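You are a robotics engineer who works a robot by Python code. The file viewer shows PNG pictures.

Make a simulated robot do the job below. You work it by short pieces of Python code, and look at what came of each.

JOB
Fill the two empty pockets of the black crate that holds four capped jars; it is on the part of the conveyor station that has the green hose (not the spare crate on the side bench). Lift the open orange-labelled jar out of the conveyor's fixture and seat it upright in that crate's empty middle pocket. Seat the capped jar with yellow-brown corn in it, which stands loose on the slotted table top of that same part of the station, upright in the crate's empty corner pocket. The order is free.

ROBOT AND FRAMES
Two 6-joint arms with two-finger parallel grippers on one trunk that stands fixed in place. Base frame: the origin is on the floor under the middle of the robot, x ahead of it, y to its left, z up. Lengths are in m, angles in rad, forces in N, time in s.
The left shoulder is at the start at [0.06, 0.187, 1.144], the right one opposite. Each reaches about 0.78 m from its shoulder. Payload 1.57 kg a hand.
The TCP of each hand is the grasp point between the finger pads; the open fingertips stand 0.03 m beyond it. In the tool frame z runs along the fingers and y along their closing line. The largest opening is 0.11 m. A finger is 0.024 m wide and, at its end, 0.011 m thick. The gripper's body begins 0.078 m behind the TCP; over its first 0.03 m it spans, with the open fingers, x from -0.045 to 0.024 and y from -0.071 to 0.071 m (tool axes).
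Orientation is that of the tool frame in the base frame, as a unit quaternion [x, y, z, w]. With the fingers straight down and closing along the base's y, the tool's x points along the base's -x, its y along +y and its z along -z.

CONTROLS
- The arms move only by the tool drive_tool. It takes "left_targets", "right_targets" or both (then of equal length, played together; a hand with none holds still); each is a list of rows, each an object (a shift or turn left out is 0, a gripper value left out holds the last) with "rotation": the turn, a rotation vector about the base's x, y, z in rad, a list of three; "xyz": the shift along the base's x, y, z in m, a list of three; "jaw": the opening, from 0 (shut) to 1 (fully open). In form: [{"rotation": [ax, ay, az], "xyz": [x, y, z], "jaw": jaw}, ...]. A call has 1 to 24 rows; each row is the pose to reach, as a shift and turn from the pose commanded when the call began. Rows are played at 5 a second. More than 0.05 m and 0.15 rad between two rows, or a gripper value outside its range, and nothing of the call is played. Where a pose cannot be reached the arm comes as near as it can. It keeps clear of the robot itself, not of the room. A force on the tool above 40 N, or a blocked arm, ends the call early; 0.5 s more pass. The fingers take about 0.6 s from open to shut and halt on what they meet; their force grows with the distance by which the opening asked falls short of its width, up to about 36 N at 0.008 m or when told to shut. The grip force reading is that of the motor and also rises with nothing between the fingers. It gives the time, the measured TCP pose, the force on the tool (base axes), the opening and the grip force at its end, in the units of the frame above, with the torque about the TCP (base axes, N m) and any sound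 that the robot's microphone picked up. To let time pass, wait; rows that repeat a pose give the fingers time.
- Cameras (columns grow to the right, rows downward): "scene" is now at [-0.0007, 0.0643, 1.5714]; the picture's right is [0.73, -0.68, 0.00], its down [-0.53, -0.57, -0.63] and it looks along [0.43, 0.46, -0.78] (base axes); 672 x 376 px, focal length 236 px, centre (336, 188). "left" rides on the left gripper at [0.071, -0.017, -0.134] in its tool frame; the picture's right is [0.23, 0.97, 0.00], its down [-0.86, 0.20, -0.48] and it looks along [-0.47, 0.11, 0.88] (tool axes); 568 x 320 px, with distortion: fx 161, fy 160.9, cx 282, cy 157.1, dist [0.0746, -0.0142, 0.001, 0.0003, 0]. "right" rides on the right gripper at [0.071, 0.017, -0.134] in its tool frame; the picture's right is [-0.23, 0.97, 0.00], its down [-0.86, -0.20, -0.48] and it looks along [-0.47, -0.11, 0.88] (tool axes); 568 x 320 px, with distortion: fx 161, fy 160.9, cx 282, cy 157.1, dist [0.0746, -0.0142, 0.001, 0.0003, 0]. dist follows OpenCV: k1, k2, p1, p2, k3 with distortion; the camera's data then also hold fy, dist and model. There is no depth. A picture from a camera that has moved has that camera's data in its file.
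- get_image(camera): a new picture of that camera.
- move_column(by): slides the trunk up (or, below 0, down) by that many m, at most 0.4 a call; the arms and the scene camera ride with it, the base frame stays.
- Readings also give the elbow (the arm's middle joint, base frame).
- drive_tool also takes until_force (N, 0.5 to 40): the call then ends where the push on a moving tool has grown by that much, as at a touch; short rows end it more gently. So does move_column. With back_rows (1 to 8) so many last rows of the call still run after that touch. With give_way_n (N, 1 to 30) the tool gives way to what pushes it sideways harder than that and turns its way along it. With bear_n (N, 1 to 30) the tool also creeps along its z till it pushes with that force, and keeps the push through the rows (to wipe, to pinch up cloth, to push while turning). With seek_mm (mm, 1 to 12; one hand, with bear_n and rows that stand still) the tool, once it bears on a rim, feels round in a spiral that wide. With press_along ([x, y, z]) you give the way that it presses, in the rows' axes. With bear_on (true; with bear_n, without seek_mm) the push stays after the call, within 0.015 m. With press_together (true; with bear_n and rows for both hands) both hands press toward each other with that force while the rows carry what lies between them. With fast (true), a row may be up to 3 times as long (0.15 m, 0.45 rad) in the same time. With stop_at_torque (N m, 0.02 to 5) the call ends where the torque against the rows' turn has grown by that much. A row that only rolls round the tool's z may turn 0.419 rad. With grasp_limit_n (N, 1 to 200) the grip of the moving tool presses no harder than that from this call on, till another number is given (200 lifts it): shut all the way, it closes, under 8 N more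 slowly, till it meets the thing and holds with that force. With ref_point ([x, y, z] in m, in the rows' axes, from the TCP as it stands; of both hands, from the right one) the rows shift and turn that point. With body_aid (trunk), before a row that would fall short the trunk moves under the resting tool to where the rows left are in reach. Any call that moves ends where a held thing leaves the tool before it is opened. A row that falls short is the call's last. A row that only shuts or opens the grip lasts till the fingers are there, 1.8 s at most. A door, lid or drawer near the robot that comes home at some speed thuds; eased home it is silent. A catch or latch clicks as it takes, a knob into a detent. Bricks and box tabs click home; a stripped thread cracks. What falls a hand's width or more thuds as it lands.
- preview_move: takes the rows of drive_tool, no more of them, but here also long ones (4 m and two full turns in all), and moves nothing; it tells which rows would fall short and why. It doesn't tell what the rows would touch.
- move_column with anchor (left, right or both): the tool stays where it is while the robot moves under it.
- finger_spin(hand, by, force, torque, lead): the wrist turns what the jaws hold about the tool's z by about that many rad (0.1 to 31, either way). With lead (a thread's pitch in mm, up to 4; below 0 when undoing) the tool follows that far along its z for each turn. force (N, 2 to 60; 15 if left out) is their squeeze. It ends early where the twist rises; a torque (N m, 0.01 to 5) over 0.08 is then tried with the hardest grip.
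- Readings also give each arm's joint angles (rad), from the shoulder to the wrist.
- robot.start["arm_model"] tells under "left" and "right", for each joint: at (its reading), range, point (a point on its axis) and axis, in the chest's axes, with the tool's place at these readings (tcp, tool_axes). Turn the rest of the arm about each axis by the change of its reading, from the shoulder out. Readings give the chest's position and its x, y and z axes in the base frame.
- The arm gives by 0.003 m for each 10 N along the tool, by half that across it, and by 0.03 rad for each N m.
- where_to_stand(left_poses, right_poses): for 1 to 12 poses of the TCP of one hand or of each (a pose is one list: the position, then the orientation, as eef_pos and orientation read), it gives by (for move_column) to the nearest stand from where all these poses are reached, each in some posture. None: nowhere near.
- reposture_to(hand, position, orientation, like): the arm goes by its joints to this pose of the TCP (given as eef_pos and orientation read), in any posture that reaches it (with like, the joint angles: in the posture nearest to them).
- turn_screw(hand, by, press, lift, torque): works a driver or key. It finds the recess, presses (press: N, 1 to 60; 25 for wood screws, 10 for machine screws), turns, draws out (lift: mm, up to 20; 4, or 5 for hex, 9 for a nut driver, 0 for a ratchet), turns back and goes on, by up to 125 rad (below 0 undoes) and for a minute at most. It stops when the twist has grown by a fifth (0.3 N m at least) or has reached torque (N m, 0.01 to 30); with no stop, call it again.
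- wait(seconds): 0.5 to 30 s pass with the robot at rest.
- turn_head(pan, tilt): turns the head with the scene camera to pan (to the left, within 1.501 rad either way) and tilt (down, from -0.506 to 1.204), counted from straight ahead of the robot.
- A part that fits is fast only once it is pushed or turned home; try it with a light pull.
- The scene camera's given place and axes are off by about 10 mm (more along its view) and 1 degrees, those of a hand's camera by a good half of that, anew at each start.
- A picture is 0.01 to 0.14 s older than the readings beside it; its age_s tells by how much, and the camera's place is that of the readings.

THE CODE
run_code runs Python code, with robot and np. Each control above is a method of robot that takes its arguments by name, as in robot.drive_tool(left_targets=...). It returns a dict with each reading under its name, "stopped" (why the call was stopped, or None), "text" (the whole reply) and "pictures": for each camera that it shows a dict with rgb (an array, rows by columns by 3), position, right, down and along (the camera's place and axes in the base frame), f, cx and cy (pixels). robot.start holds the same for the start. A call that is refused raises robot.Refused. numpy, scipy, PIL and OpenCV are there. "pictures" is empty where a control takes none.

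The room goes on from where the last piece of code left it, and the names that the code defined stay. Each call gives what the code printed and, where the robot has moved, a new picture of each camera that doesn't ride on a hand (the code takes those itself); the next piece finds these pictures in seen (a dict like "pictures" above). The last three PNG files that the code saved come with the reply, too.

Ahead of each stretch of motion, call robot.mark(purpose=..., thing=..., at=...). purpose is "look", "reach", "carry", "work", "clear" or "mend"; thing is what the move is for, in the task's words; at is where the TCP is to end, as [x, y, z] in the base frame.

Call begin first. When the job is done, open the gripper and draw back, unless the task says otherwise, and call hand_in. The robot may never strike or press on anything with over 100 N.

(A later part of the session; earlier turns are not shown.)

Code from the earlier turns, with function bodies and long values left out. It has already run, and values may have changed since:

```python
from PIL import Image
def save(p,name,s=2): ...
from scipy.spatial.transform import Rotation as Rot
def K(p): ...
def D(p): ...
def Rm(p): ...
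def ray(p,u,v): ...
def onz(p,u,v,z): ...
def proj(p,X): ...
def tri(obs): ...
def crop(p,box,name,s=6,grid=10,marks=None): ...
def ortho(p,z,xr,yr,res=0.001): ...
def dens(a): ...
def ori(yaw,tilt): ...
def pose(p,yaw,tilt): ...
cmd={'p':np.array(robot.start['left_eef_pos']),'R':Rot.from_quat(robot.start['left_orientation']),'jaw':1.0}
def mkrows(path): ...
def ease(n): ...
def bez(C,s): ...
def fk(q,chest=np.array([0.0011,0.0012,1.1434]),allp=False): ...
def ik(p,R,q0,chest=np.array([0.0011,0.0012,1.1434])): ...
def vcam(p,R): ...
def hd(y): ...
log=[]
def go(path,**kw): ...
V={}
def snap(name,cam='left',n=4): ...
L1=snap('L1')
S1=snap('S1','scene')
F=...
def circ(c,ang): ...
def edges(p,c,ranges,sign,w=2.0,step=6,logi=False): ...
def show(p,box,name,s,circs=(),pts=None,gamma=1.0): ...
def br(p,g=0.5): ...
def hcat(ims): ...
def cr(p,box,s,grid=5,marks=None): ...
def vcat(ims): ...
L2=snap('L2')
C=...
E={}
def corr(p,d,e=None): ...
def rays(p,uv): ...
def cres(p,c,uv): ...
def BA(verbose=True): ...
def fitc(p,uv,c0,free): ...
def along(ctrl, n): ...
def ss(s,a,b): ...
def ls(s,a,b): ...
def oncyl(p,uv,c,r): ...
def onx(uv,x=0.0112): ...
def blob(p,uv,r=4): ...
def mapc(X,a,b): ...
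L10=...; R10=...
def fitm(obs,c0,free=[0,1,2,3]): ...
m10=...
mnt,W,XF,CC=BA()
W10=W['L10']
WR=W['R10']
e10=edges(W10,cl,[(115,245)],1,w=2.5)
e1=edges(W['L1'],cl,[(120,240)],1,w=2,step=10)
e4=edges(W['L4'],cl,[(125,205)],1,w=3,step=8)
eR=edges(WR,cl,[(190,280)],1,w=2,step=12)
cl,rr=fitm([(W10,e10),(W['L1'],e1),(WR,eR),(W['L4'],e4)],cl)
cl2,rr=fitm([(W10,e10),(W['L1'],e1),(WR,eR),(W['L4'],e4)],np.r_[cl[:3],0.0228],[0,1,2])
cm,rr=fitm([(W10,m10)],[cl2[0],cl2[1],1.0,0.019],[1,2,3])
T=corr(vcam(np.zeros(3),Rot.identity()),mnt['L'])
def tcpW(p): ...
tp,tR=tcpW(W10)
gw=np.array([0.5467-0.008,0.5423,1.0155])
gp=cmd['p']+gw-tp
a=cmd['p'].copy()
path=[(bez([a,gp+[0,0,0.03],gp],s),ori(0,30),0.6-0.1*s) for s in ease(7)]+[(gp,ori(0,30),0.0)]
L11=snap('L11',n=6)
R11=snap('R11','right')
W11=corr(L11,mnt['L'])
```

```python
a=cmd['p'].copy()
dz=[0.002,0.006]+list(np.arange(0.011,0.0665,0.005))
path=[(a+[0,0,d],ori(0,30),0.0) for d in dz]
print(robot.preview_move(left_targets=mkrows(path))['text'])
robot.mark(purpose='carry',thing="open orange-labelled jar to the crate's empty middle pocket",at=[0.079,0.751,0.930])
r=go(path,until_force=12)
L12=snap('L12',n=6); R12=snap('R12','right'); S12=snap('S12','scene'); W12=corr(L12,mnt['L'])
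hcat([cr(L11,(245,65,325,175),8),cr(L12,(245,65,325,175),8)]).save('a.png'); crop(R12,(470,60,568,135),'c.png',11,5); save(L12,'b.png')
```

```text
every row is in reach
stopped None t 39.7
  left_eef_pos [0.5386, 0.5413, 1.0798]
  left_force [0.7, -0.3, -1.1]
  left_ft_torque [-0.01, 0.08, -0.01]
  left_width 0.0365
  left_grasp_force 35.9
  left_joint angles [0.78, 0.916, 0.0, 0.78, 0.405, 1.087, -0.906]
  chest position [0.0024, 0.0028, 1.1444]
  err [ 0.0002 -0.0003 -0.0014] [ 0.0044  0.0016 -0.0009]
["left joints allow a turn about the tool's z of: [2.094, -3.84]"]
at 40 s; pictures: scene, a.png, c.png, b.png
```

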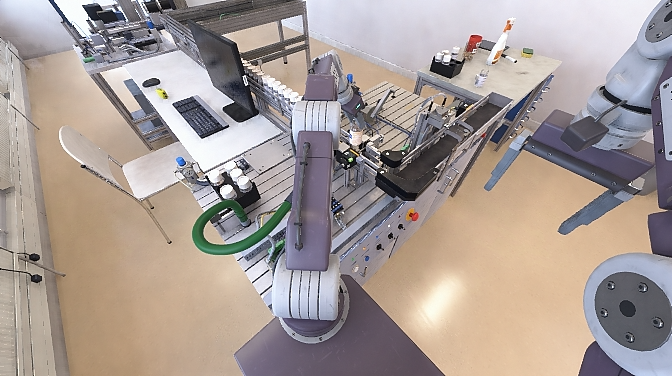

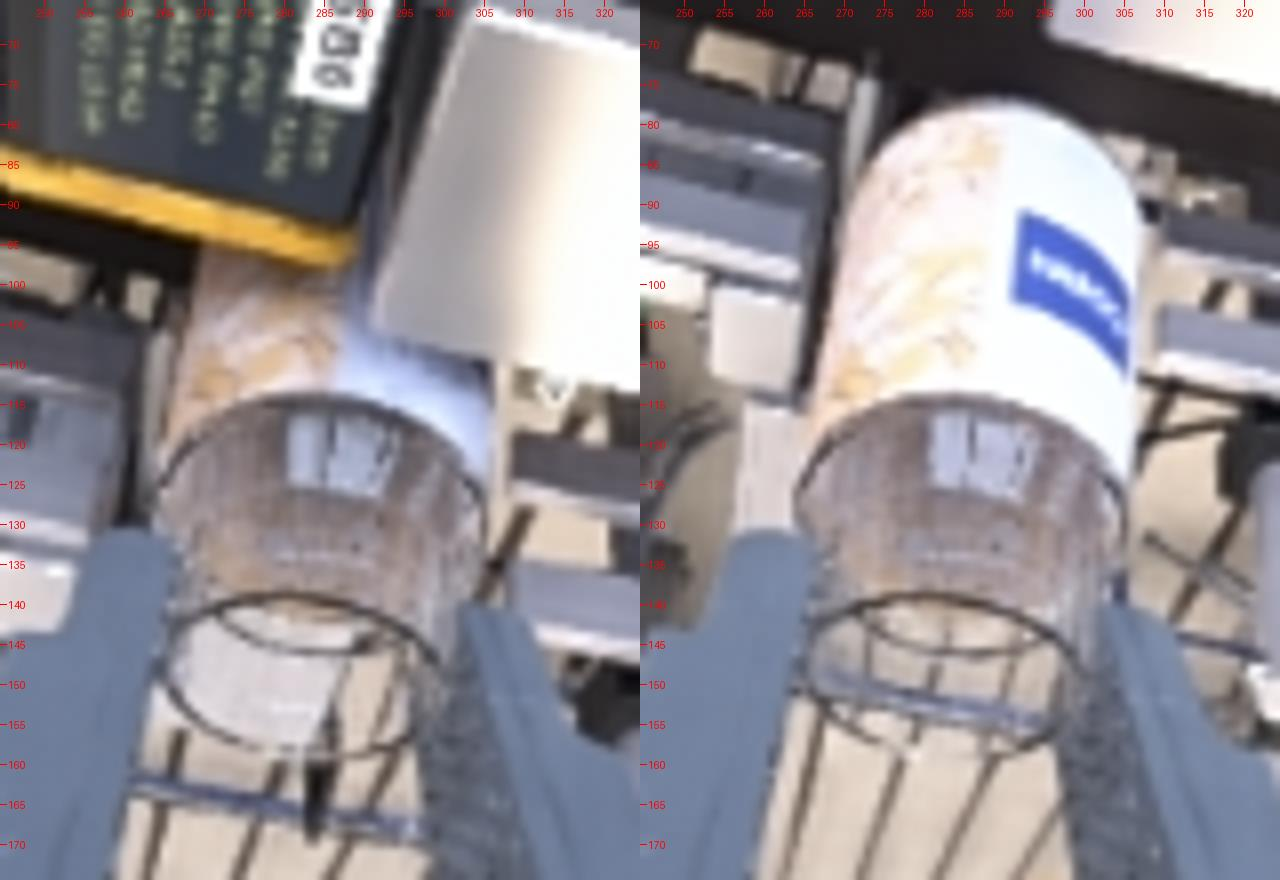

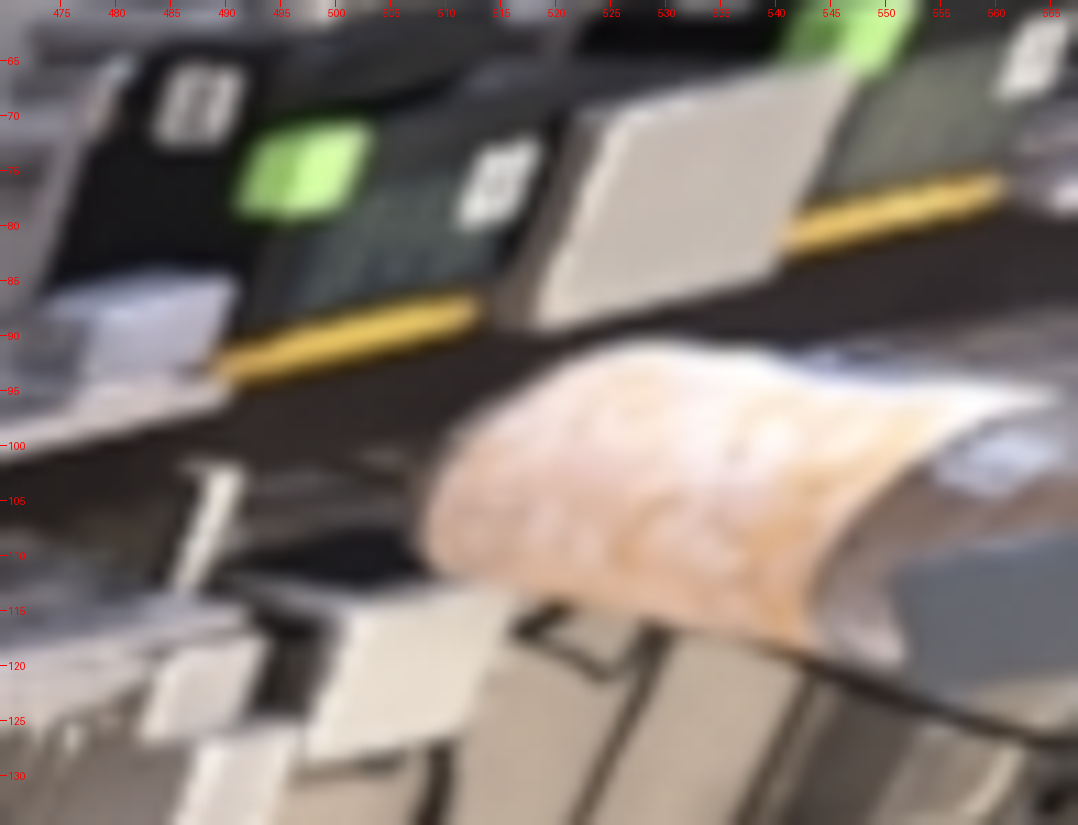

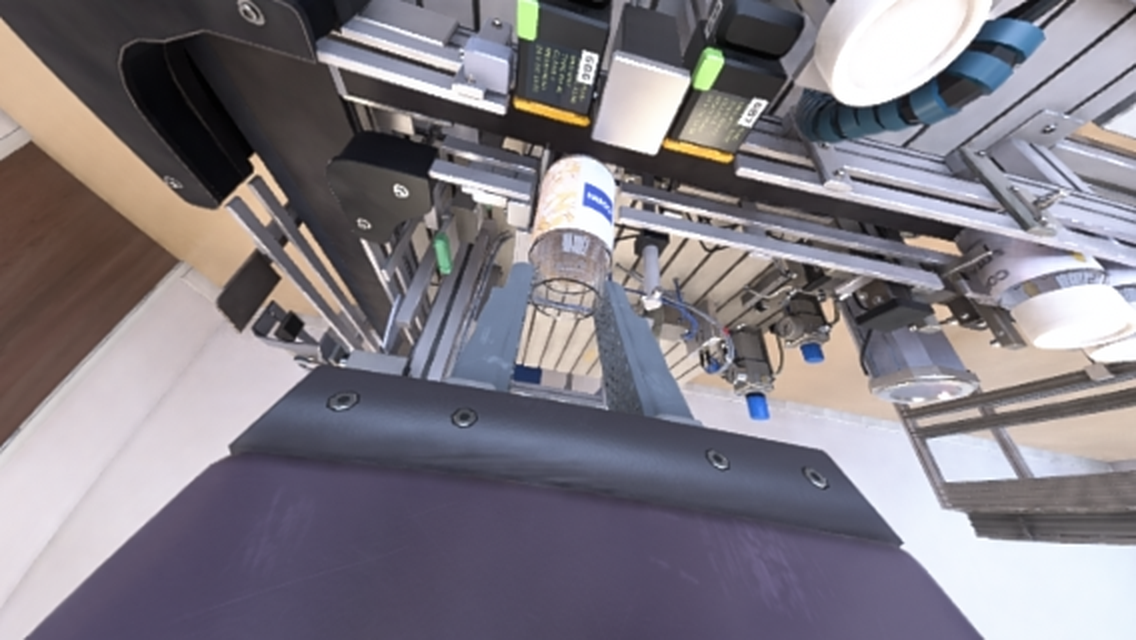

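```python
print('ring post',fitm([(W10,[(394.5,68),(400,78),(410,80.5),(425,77),(445,66),(458,52),(462,38),(455,27),(440,25),(420,33),(402,50)]),(W11,[(445,88),(452,99),(468,102.5),(495,98),(530,82),(560,58),(550,34),(525,35),(485,51),(455,73)]),(W['L4'],[(131,150),(137,158),(152,163),(167,164),(171,160)])],[0.435,0.635,1.0,0.021])[0])
hv=np.array([0.0763-0.0005,0.7587,1.041])-0.0077*hd(100)
a=cmd['p'].copy()
Pn,e=along([a,a+[-0.006,0,0.035],(0.47,0.565,1.145),(0.36,0.625,1.14),(0.2,0.705,1.10),hv+[0.01,-0.004,0.035],hv],24)
path=[(p,ori(100*ls(s,0.03,0.98),30),0.0) for p,s in zip(Pn,e)]
q=np.array(log[-1]['left_joint angles'])
for p,R,j in path:
    q,er=ik(p,R,q); print(p,round(p[2]-0.1045,3),q.round(2),round(er,4))
pv=robot.preview_move(left_targets=mkrows(path))['text']; print(pv)
if 'every row' in pv:
    r=go(path)
    L13=snap('L13',n=6); S13=snap('S13','scene'); W13=corr(L13,mnt['L'])
    save(L13,'a.png'); show(W13,(200,0,380,170),'b.png',7,[CC['pF'],CC['pM'],CC['cMR'],CC['cNR']],gamma=0.6)
```

```text
ring post [0.4409 0.6348 1.0008 0.02  ]
[0.5379 0.5416 1.0837] 0.979 [ 0.78  0.93  0.    0.75  0.41  1.11 -0.9 ] 0.0
[0.5359 0.5419 1.091 ] 0.987 [ 0.79  0.92  0.    0.74  0.4   1.13 -0.89] 0.0
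[0.5306 0.5433 1.102 ] 0.998 [ 0.79  0.89  0.    0.75  0.39  1.14 -0.87] 0.0
[0.5202 0.5468 1.1144] 1.01 [ 0.8   0.83  0.    0.82  0.38  1.12 -0.83] 0.0
[0.5039 0.5531 1.1253] 1.021 [ 0.82  0.77 -0.    0.91  0.36  1.08 -0.79] 0.0
[0.4829 0.562  1.1333] 1.029 [ 0.85  0.69  0.    1.    0.35  1.04 -0.75] 0.0
[0.4586 0.5733 1.1384] 1.034 [ 0.89  0.63 -0.    1.1   0.33  0.99 -0.7 ] 0.0
[0.4318 0.5866 1.1408] 1.036 [ 0.93  0.58  0.    1.19  0.31  0.94 -0.65] 0.0
[0.4033 0.6013 1.1403] 1.036 [ 0.98  0.53  0.    1.26  0.29  0.89 -0.59] 0.0
[0.3735 0.6169 1.1374] 1.033 [ 1.03  0.5   0.    1.33  0.26  0.84 -0.53] 0.0
[0.3429 0.6329 1.1327] 1.028 [ 1.08  0.48  0.    1.38  0.23  0.8  -0.46] 0.0
[0.3118 0.6487 1.1266] 1.022 [ 1.13  0.47 -0.    1.43  0.2   0.75 -0.38] 0.0
[0.2807 0.6641 1.1198] 1.015 [ 1.18  0.47  0.    1.45  0.15  0.71 -0.29] 0.0
[0.25   0.6789 1.1127] 1.008 [ 1.23  0.47 -0.    1.47  0.11  0.68 -0.2 ] 0.0
[0.22   0.6927 1.1057] 1.001 [ 1.28  0.49  0.    1.47  0.06  0.66 -0.11] 0.0
[0.1912 0.7053 1.099 ] 0.994 [ 1.33  0.51 -0.    1.47  0.01  0.64 -0.02] 0.0
[0.1642 0.7167 1.0926] 0.988 [ 1.37  0.53 -0.    1.45 -0.04  0.64  0.07] 0.0
[0.1397 0.7267 1.0858] 0.981 [ 1.4   0.56 -0.    1.43 -0.09  0.63  0.16] 0.0
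[0.1184 0.7351 1.0781] 0.974 [ 1.43  0.6  -0.    1.4  -0.13  0.63  0.24] 0.0
[0.101  0.7419 1.0693] 0.965 [ 1.45  0.63 -0.    1.38 -0.17  0.63  0.31] 0.0
[0.0885 0.7467 1.0596] 0.955 [ 1.47  0.66  0.    1.37 -0.21  0.62  0.38] 0.0
[0.0811 0.7496 1.0502] 0.946 [ 1.48  0.68 -0.    1.36 -0.24  0.6   0.43] 0.0
[0.0779 0.7508 1.0434] 0.939 [ 1.48  0.69  0.    1.37 -0.24  0.58  0.43] 0.0
[0.0771 0.7511 1.041 ] 0.936 [ 1.49  0.7   0.    1.37 -0.24  0.58  0.43] 0.0
every row is in reach
stopped None t 45.3
  left_eef_pos [0.0765, 0.7519, 1.0402]
  left_force [-0.3, -0.7, -0.2]
  left_ft_torque [-0.04, 0.01, -0.04]
  left_width 0.0365
  left_grasp_force 35.9
  left_joint angles [1.484, 0.691, 0.0, 1.372, -0.239, 0.588, 0.428]
  chest position [0.0012, 0.0022, 1.1426]
  err [-0.0006  0.0008 -0.0008] [-0.0057  0.0034  0.0024]
["left joints allow a turn about the tool's z of: [3.316, -2.443]"]
at 45 s; pictures: scene, a.png, b.png
```

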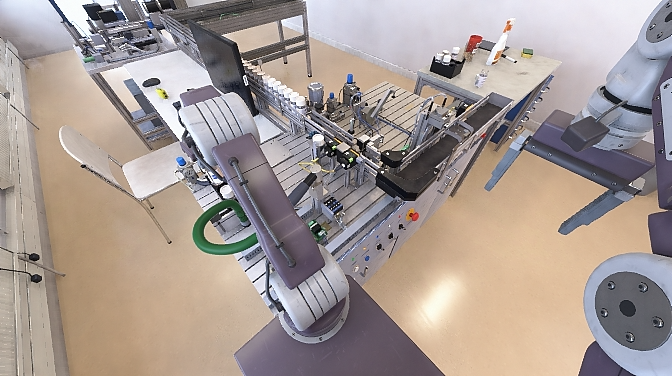

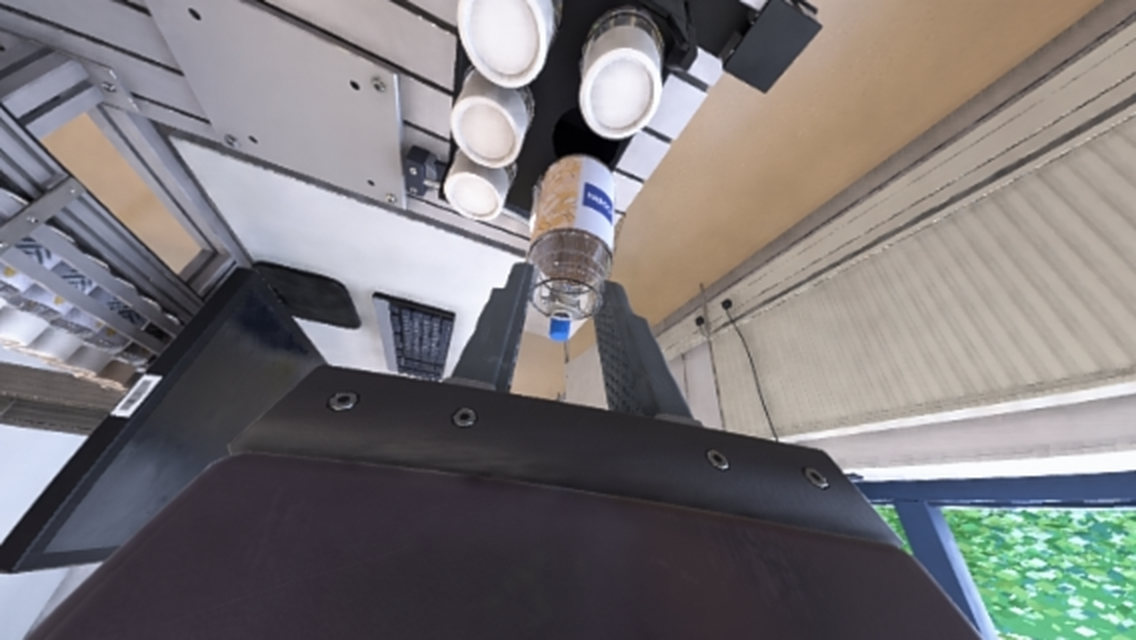

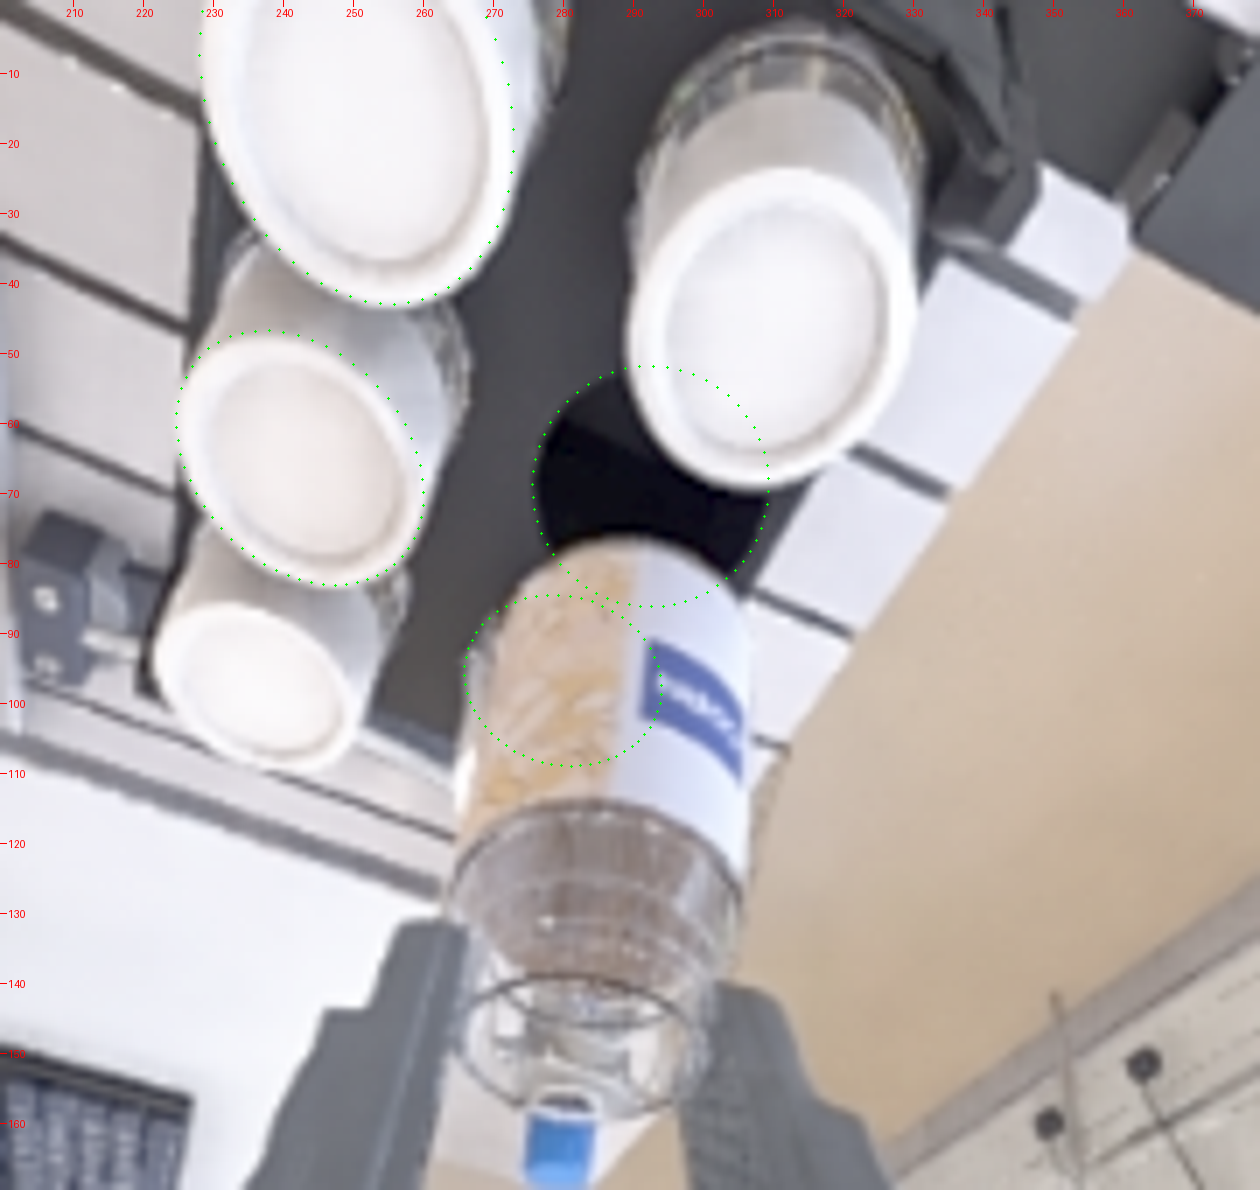

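```python
for k in ('cap','cNR','cMR','pF','pM'): C[k]=CC[k]
for k in ('pA','pB','pC','pD'):
    u=proj(W13,XF[k])[0]; F[k]['L13']=blob(W13,u,5 if k!='pB' else 4); print(k,u,np.array(F[k]['L13']))
E['cMR','L13']=edges(W13,C['cMR'],[(0,350)],-1,w=2,step=12); E['cNR','L13']=edges(W13,C['cNR'],[(0,200)],-1,w=2,step=10)
E['pM','L13']=edges(W13,C['pM'],[(-55,35),(165,190)],1,w=2,step=6)
F['tag1']['L11']=(287,70);F['tag2']['L11']=(388.5,94);F['scr']['L11']=(70.5,37);F['scr2']['L11']=(179.7,129);F['scr3']['L11']=(160.7,143.3)
mnt,W,XF,CC=BA(False)
W13=W['L13'];W11=W['L11'];W10=W['L10']
print([ (proj(W11,XF[k])[0]-F[k]['L11']).round(1) for k in ('tag1','tag2','scr','scr2','scr3')])
e11=edges(W11,cl2,[(115,245)],1,w=2)
cl3,rr=fitm([(W10,e10),(W['L1'],e1),(W['R10'],eR),(W['L4'],e4)],np.r_[cl2[:3],0.0228],[0,1,2]); print(cl3,rr.std())
c11=fitc(W11,e11,cl3,[0,1]); print('gripped',c11)
X=mapc(c11[0],W11,W13); Xb=mapc(c11[0]-[0,0,0.059,0],W11,W13); print('label',X,'base',Xb)
e=edges(W13,np.r_[X,0.0228],[(215,345)],1,w=2); print('direct label',fitc(W13,e,np.r_[X,0.0228],[0,1]))
e=edges(W13,np.r_[Xb,0.023],[(215,345)],-1,w=2); print('direct base',fitc(W13,e,np.r_[Xb,0.023],[0,1]),fitc(W13,e,np.r_[Xb,0.023],[0,2]))
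T=corr(vcam(np.zeros(3),Rot.identity()),mnt['L']); print(tcpW(W13)[0],cmd['p'])
show(W13,(255,45,325,135),'a.png',12,[CC['pM'],np.r_[X,0.0228],np.r_[Xb,0.023]],gamma=0.7)
# the hanging jar seen from the side cameras
W12=corr(L12,mnt['L']); cs=[np.r_[mapc(c11[0],W11,W12),0.0228],np.r_[mapc(c11[0]-[0,0,0.059,0],W11,W12),0.023]]
show(corr(R12,mnt['R']),(490,80,568,130),'b.png',12,cs)
```

```text
pA [176.8968  41.2963] [176.95    42.2452]
pB [185.2604  90.6332] [185.0442  91.0035]
pC [96.4599  5.2709] [96.9062  6.6649]
pD [126.1983  68.9251] [126.0099  69.3595]
{'L': array([-0.0026,  0.0005,  0.0039, -0.0005, -0.0023,  0.002 ]), 'S': array([ 0.0042,  0.0006, -0.0039,  0.004 , -0.0002,  0.0061]), 'R': array([-0.0019, -0.0066,  0.0077, -0.0026,  0.0061, -0.0047])} sdL [0.0015 0.0013 0.0012 0.0003 0.0006 0.0007]
cMR [0.1397 0.7588 0.9237 0.0212] 
cNR [0.1397 0.7082 0.9237 0.0212] 
cap [0.2888 0.6861 0.8815 0.0212] 
pF [0.0761 0.8097 0.8848 0.0243] 
pM [0.0761 0.7586 0.885  0.0244] 
[array([ 0. , -0.5]), array([-0.1,  0. ]), array([-0.2,  0.2]), array([ 0. , -0.2]), array([ 0.2, -0. ])]
[0.5471 0.5427 0.972  0.0228] 0.1740051084818425
gripped (array([0.5469, 0.5425, 0.972 , 0.0228]), np.float64(0.3931037394765604))
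label [0.0759 0.7593 0.9966] base [0.0762 0.7589 0.9376]
direct label (array([0.0759, 0.7592, 0.9966, 0.0228]), np.float64(0.20271178221934694))
direct base (array([0.0767, 0.7586, 0.9376, 0.023 ]), np.float64(0.29266639621603935)) (array([0.0766, 0.7589, 0.9372, 0.023 ]), np.float64(0.29519440374388356))
[0.077  0.7515 1.0402] [0.0771 0.7511 1.041 ]
at 45 s; pictures: a.png, b.png
```

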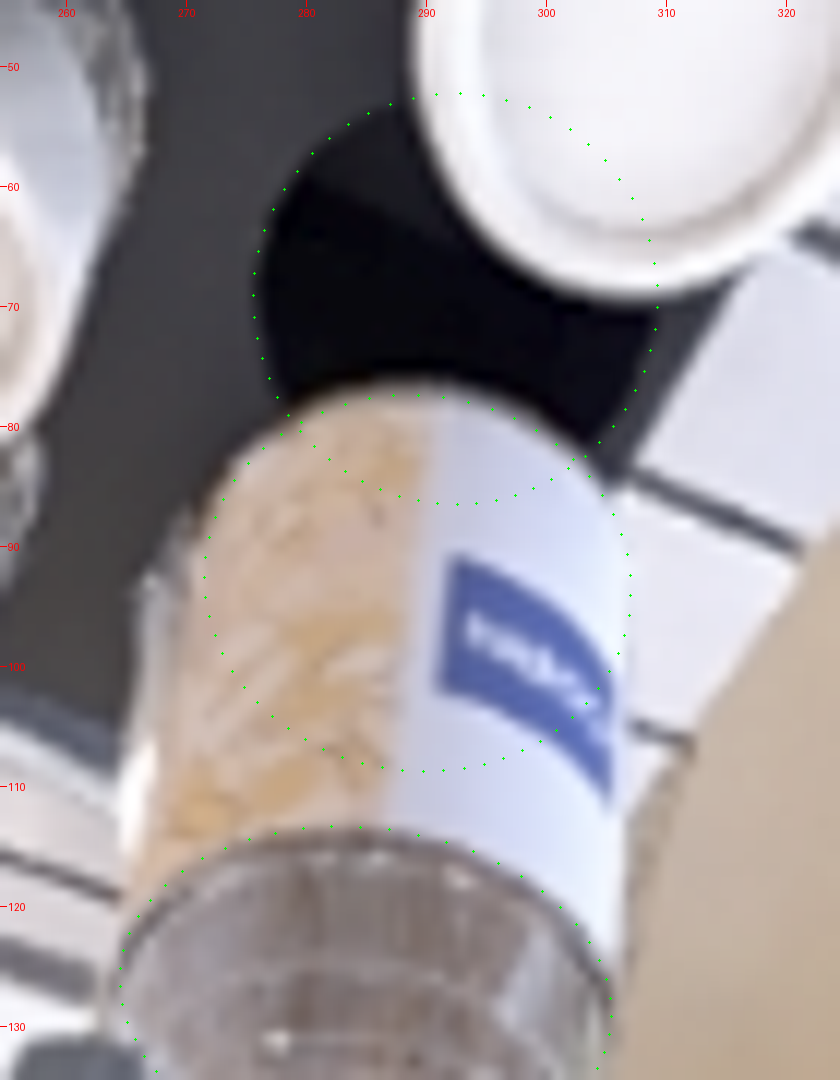

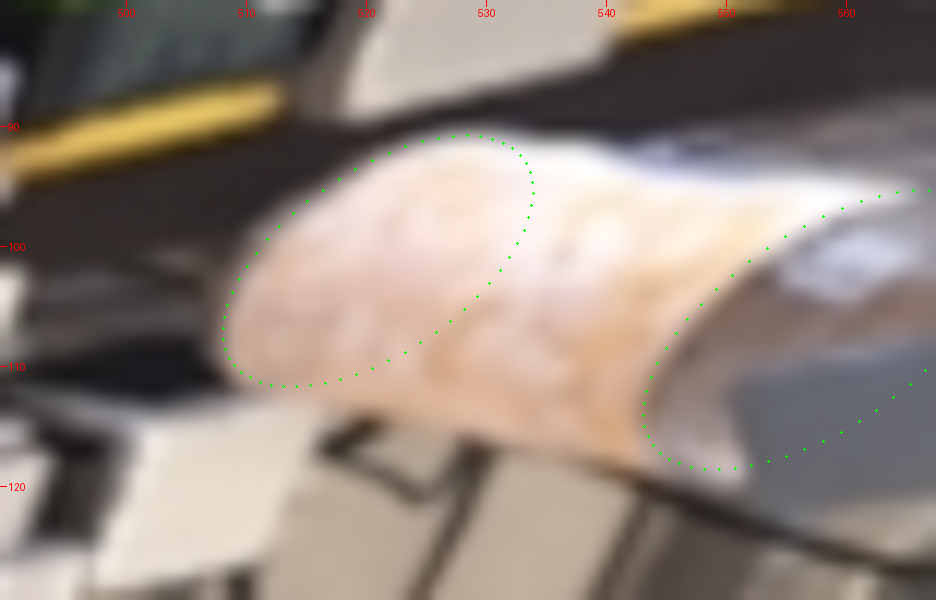

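```python
a=cmd['p'].copy()
dz=[0.005,0.015,0.025,0.035,0.045,0.049,0.053,0.057,0.062,0.072,0.082,0.092,0.097,0.1015,0.105,0.1078,0.1098,0.1112,0.1123,0.1132]
path=[(a+np.array([-0.0003,-0.0001,0])*min(1,d/0.03)+[0,0,-d],cmd['R'],0.0) for d in dz]
r=go(path,until_force=6)
L14=snap('L14'); W14=corr(L14,mnt['L'])
save(L14,'a.png'); show(W14,(190,70,370,200),'b.png',6,[CC['pF'],CC['pM'],CC['cMR']],gamma=0.6)
print(mapc(X,W13,W14))
```

```text
stopped None t 51.0
  left_eef_pos [0.0779, 0.7514, 0.9294]
  left_force [-0.5, 0.5, 1.1]
  left_ft_torque [0.07, 0.04, 0.0]
  left_width 0.0365
  left_grasp_force 36.1
  left_joint angles [1.482, 0.895, 0.0, 1.464, -0.466, 0.304, 0.675]
  chest position [0.0012, 0.0018, 1.1427]
  err [0.0011 0.0004 0.0016] [-0.0027  0.004   0.0011]
["left joints allow a turn about the tool's z of: [3.665, -2.269]"]
[0.0752 0.7589 0.8852]
at 51 s; pictures: scene, a.png, b.png
```

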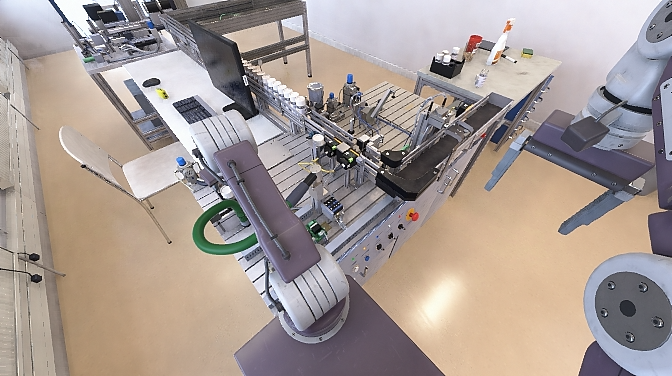

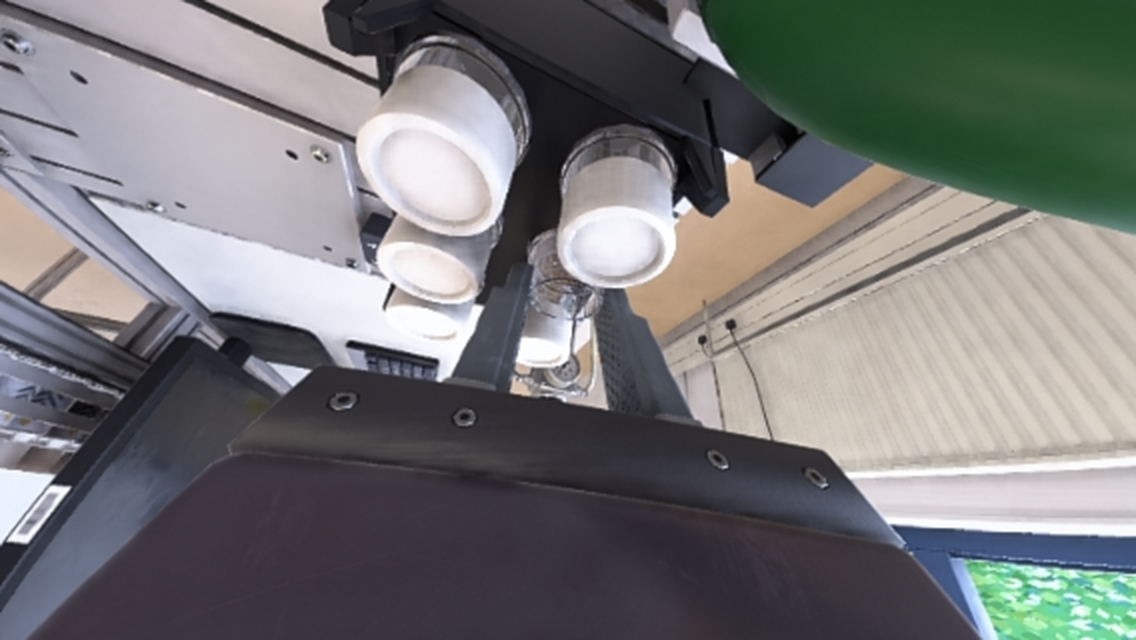

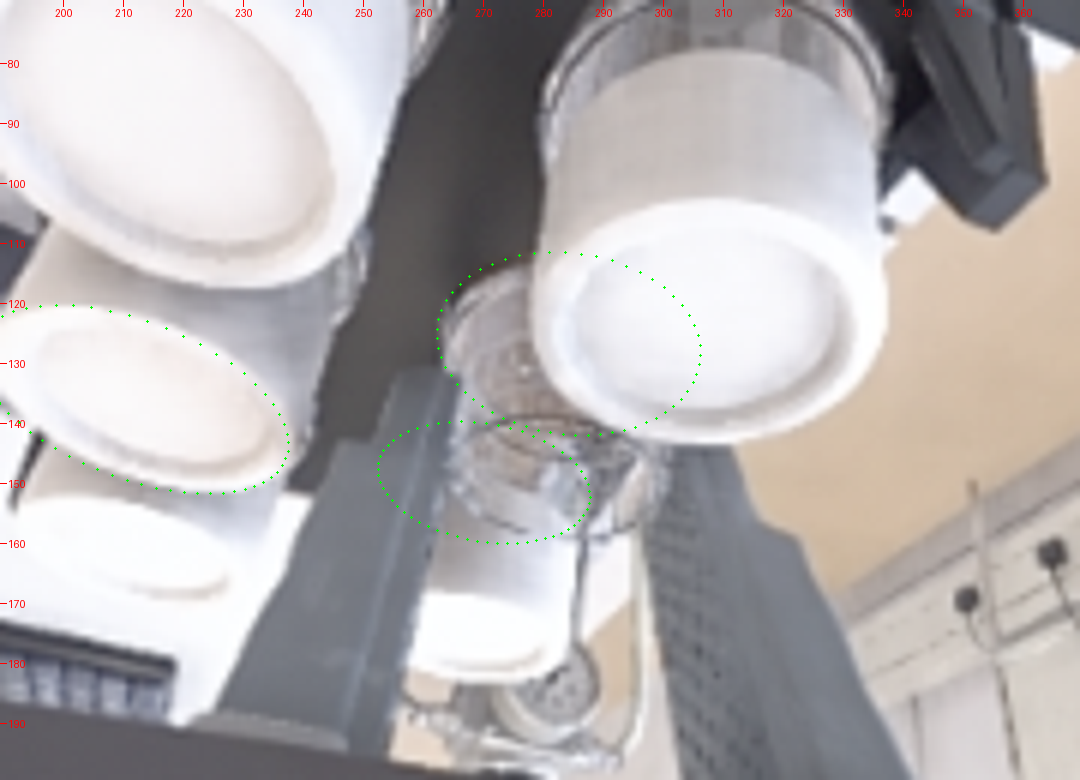

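```python
a=cmd['p'].copy(); end=np.array([0.17,0.70,1.12])
Pn,e=along([a,a+[0,0,0.06],a+[0,0,0.15],end],13)
path=[(a,cmd['R'],0.42)]+[(p,ori(100-32*ls(s,0.35,1),30-6*ls(s,0.35,1)),0.42+0.58*ls(s,0.3,0.95)) for p,s in zip(Pn,e)]
robot.mark(purpose='clear',thing='orange-labelled jar in the middle pocket',at=[float(v) for v in end])
r=go(path)
L15=snap('L15'); S15=snap('S15','scene',6); W15=corr(L15,mnt['L'])
save(L15,'a.png')
hcat([ortho(br(W15,0.7),0.9236,(0.02,0.19),(0.65,0.87),0.0003),cr(S15,(195,145,275,225),9)]).save('b.png')
vcat([Image.fromarray(S1['rgb']).crop((140,40,540,290)).resize((1000,625)),Image.fromarray(S15['rgb']).crop((140,40,540,290)).resize((1000,625))]).save('c.png')
for nm,c in (('corn',[0.0761,0.8097,0.9237,0.0212]),('FR',[0.1397,0.8097,0.9237,0.0212]),('MR',CC['cMR'])):
    print(nm,fitc(W15,edges(W15,c,[(0,350)],-1,w=2,step=10),c,[0,1,2]))
```

```text
stopped None t 54.5
  left_eef_pos [0.1703, 0.7007, 1.1202]
  left_force [-0.5, -0.4, 0.1]
  left_ft_torque [0.02, 0.01, -0.01]
  left_width 0.1086
  left_grasp_force 0.1
  left_joint angles [1.396, 0.527, 0.0, 1.295, 0.103, 0.906, -0.257]
  chest position [0.0013, 0.0018, 1.1426]
  err [0.0003 0.0007 0.0002] [ 0.0044  0.0038 -0.0006]
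["left joints allow a turn about the tool's z of: [2.618, -3.142]"]
corn (array([0.0777, 0.8029, 0.932 , 0.0212]), np.float64(0.4797715194634913))
FR (array([0.1407, 0.8026, 0.9338, 0.0212]), np.float64(0.30945369443869486))
MR (array([0.1396, 0.7566, 0.9282, 0.0212]), np.float64(0.3262189420710206))
at 54 s; pictures: scene, a.png, b.png, c.png
```

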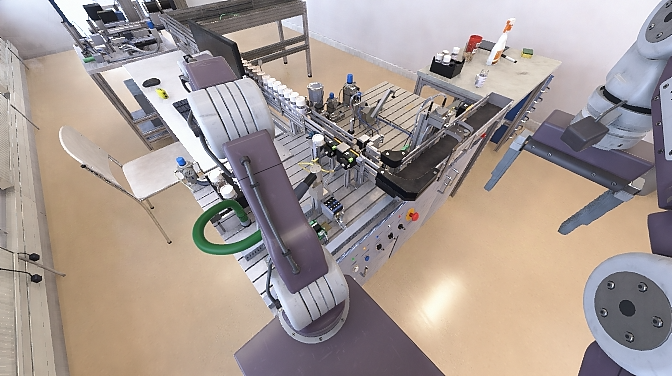

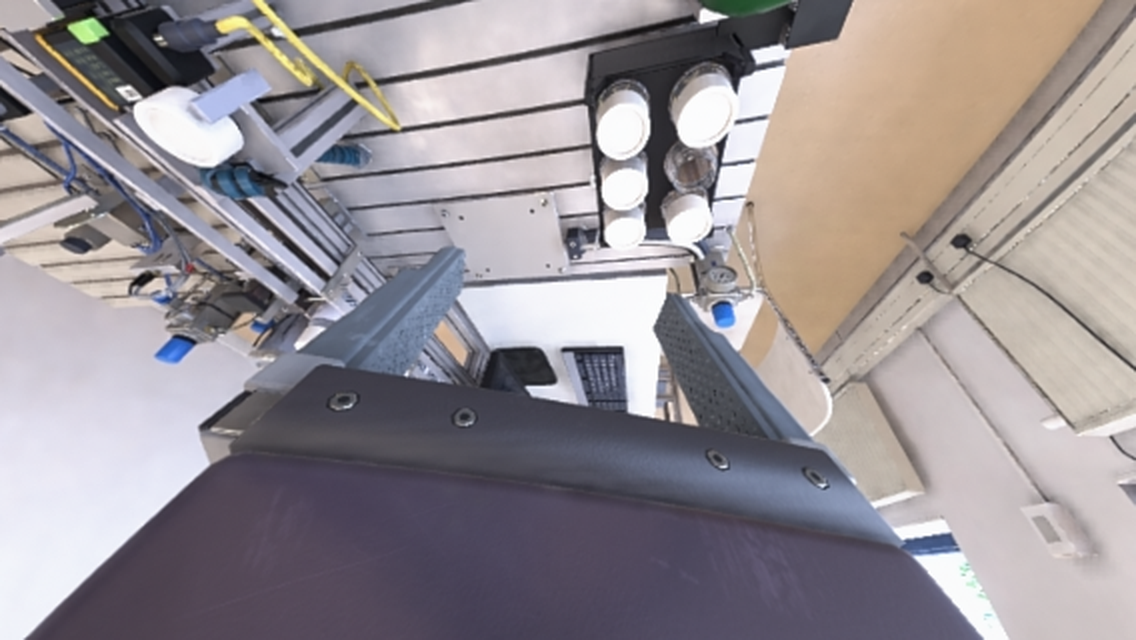

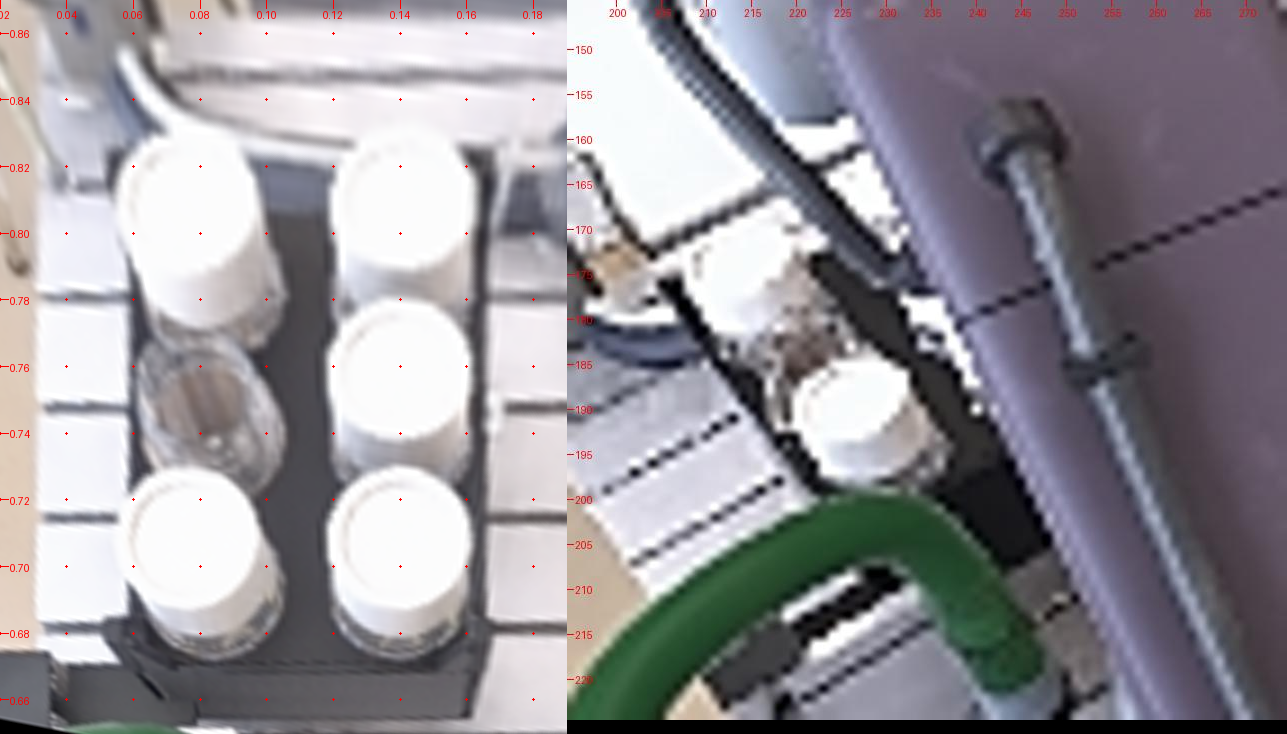

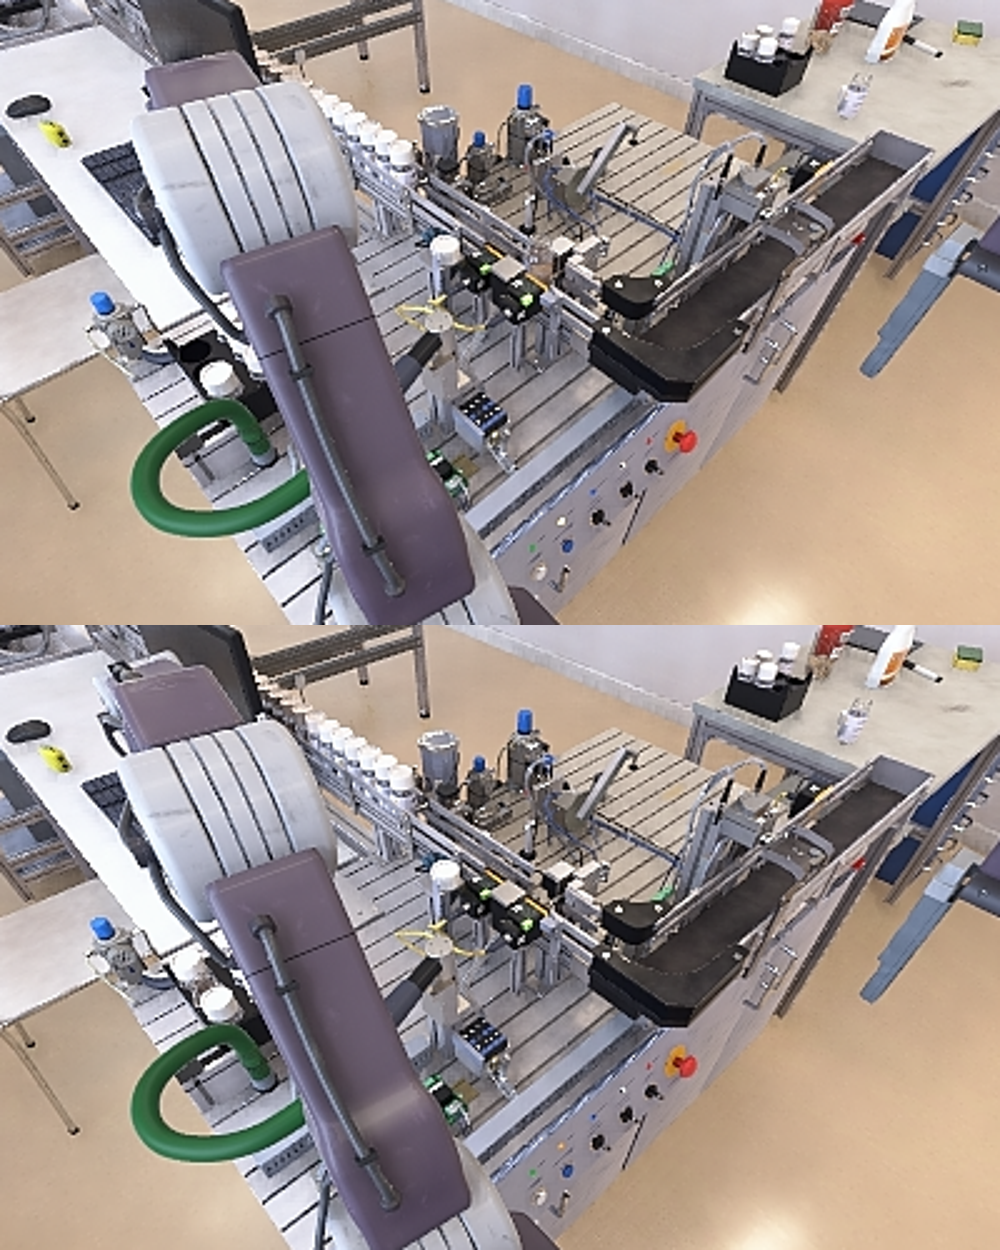

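```python
R15=snap('R15','right'); S16=snap('S16','scene')
ns=['S0','S1','S2','S4','S7','S8','S10','S12','S13','S15','S16']
ims=[cr(V[n],(345,205,425,285),3,0) for n in ns]
vcat([hcat(ims[:6]),hcat(ims[6:]),hcat([cr(V[n],(320,5,375,135),4,0) for n in ('R0','R1','R8','R10','R12','R15')])]).save('a.png')
```

```text
at 54 s; pictures: a.png
```

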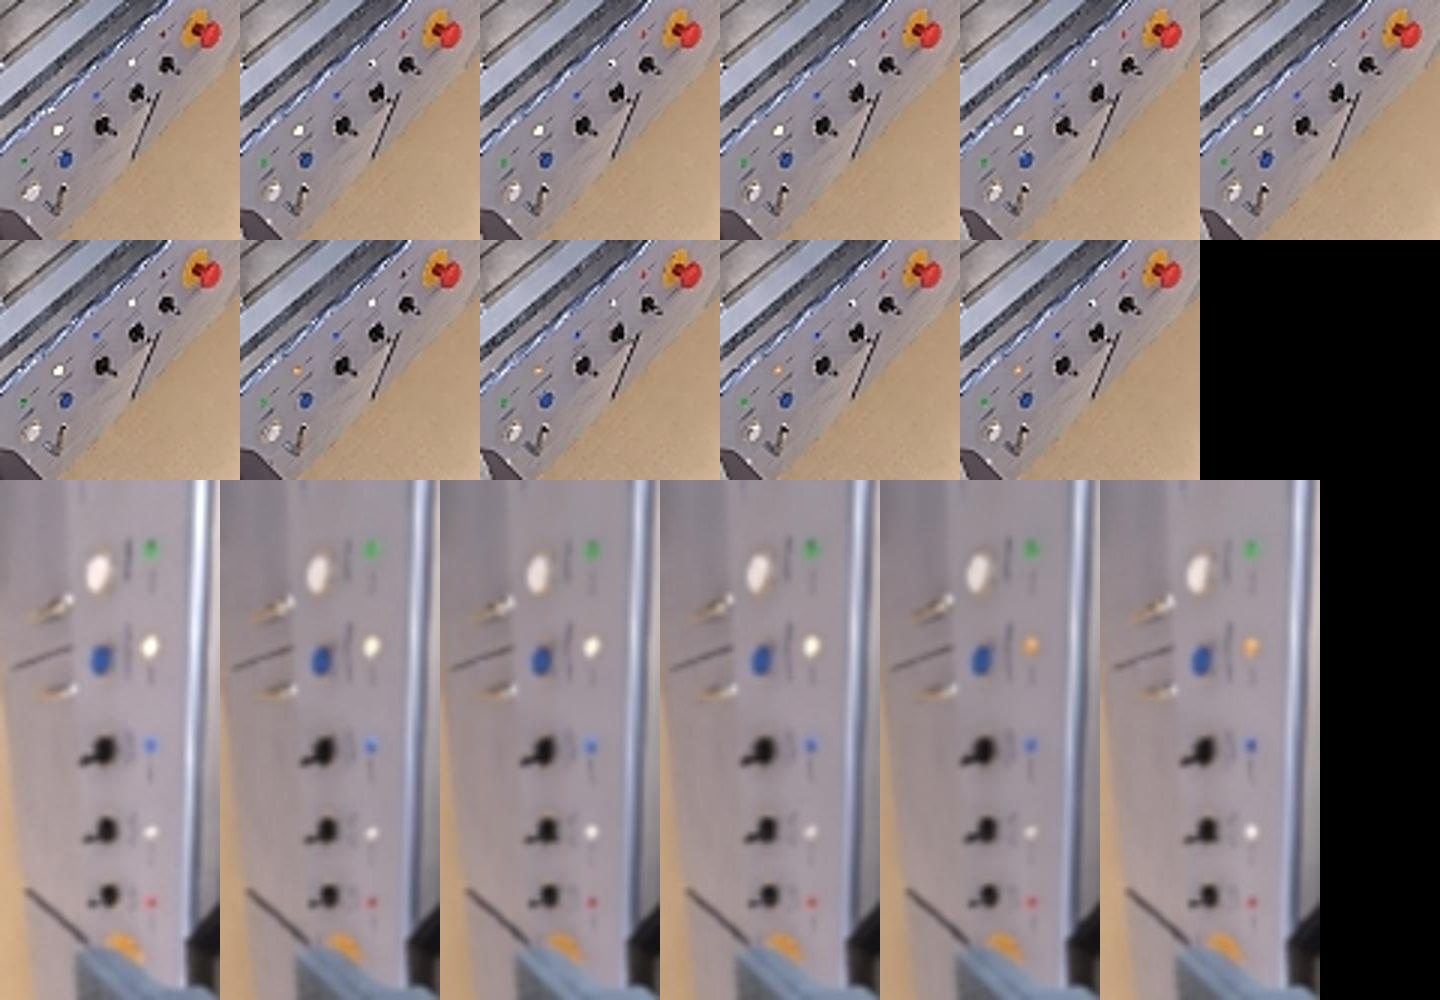

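Request:
hand_in()

```text
Handed in.
```

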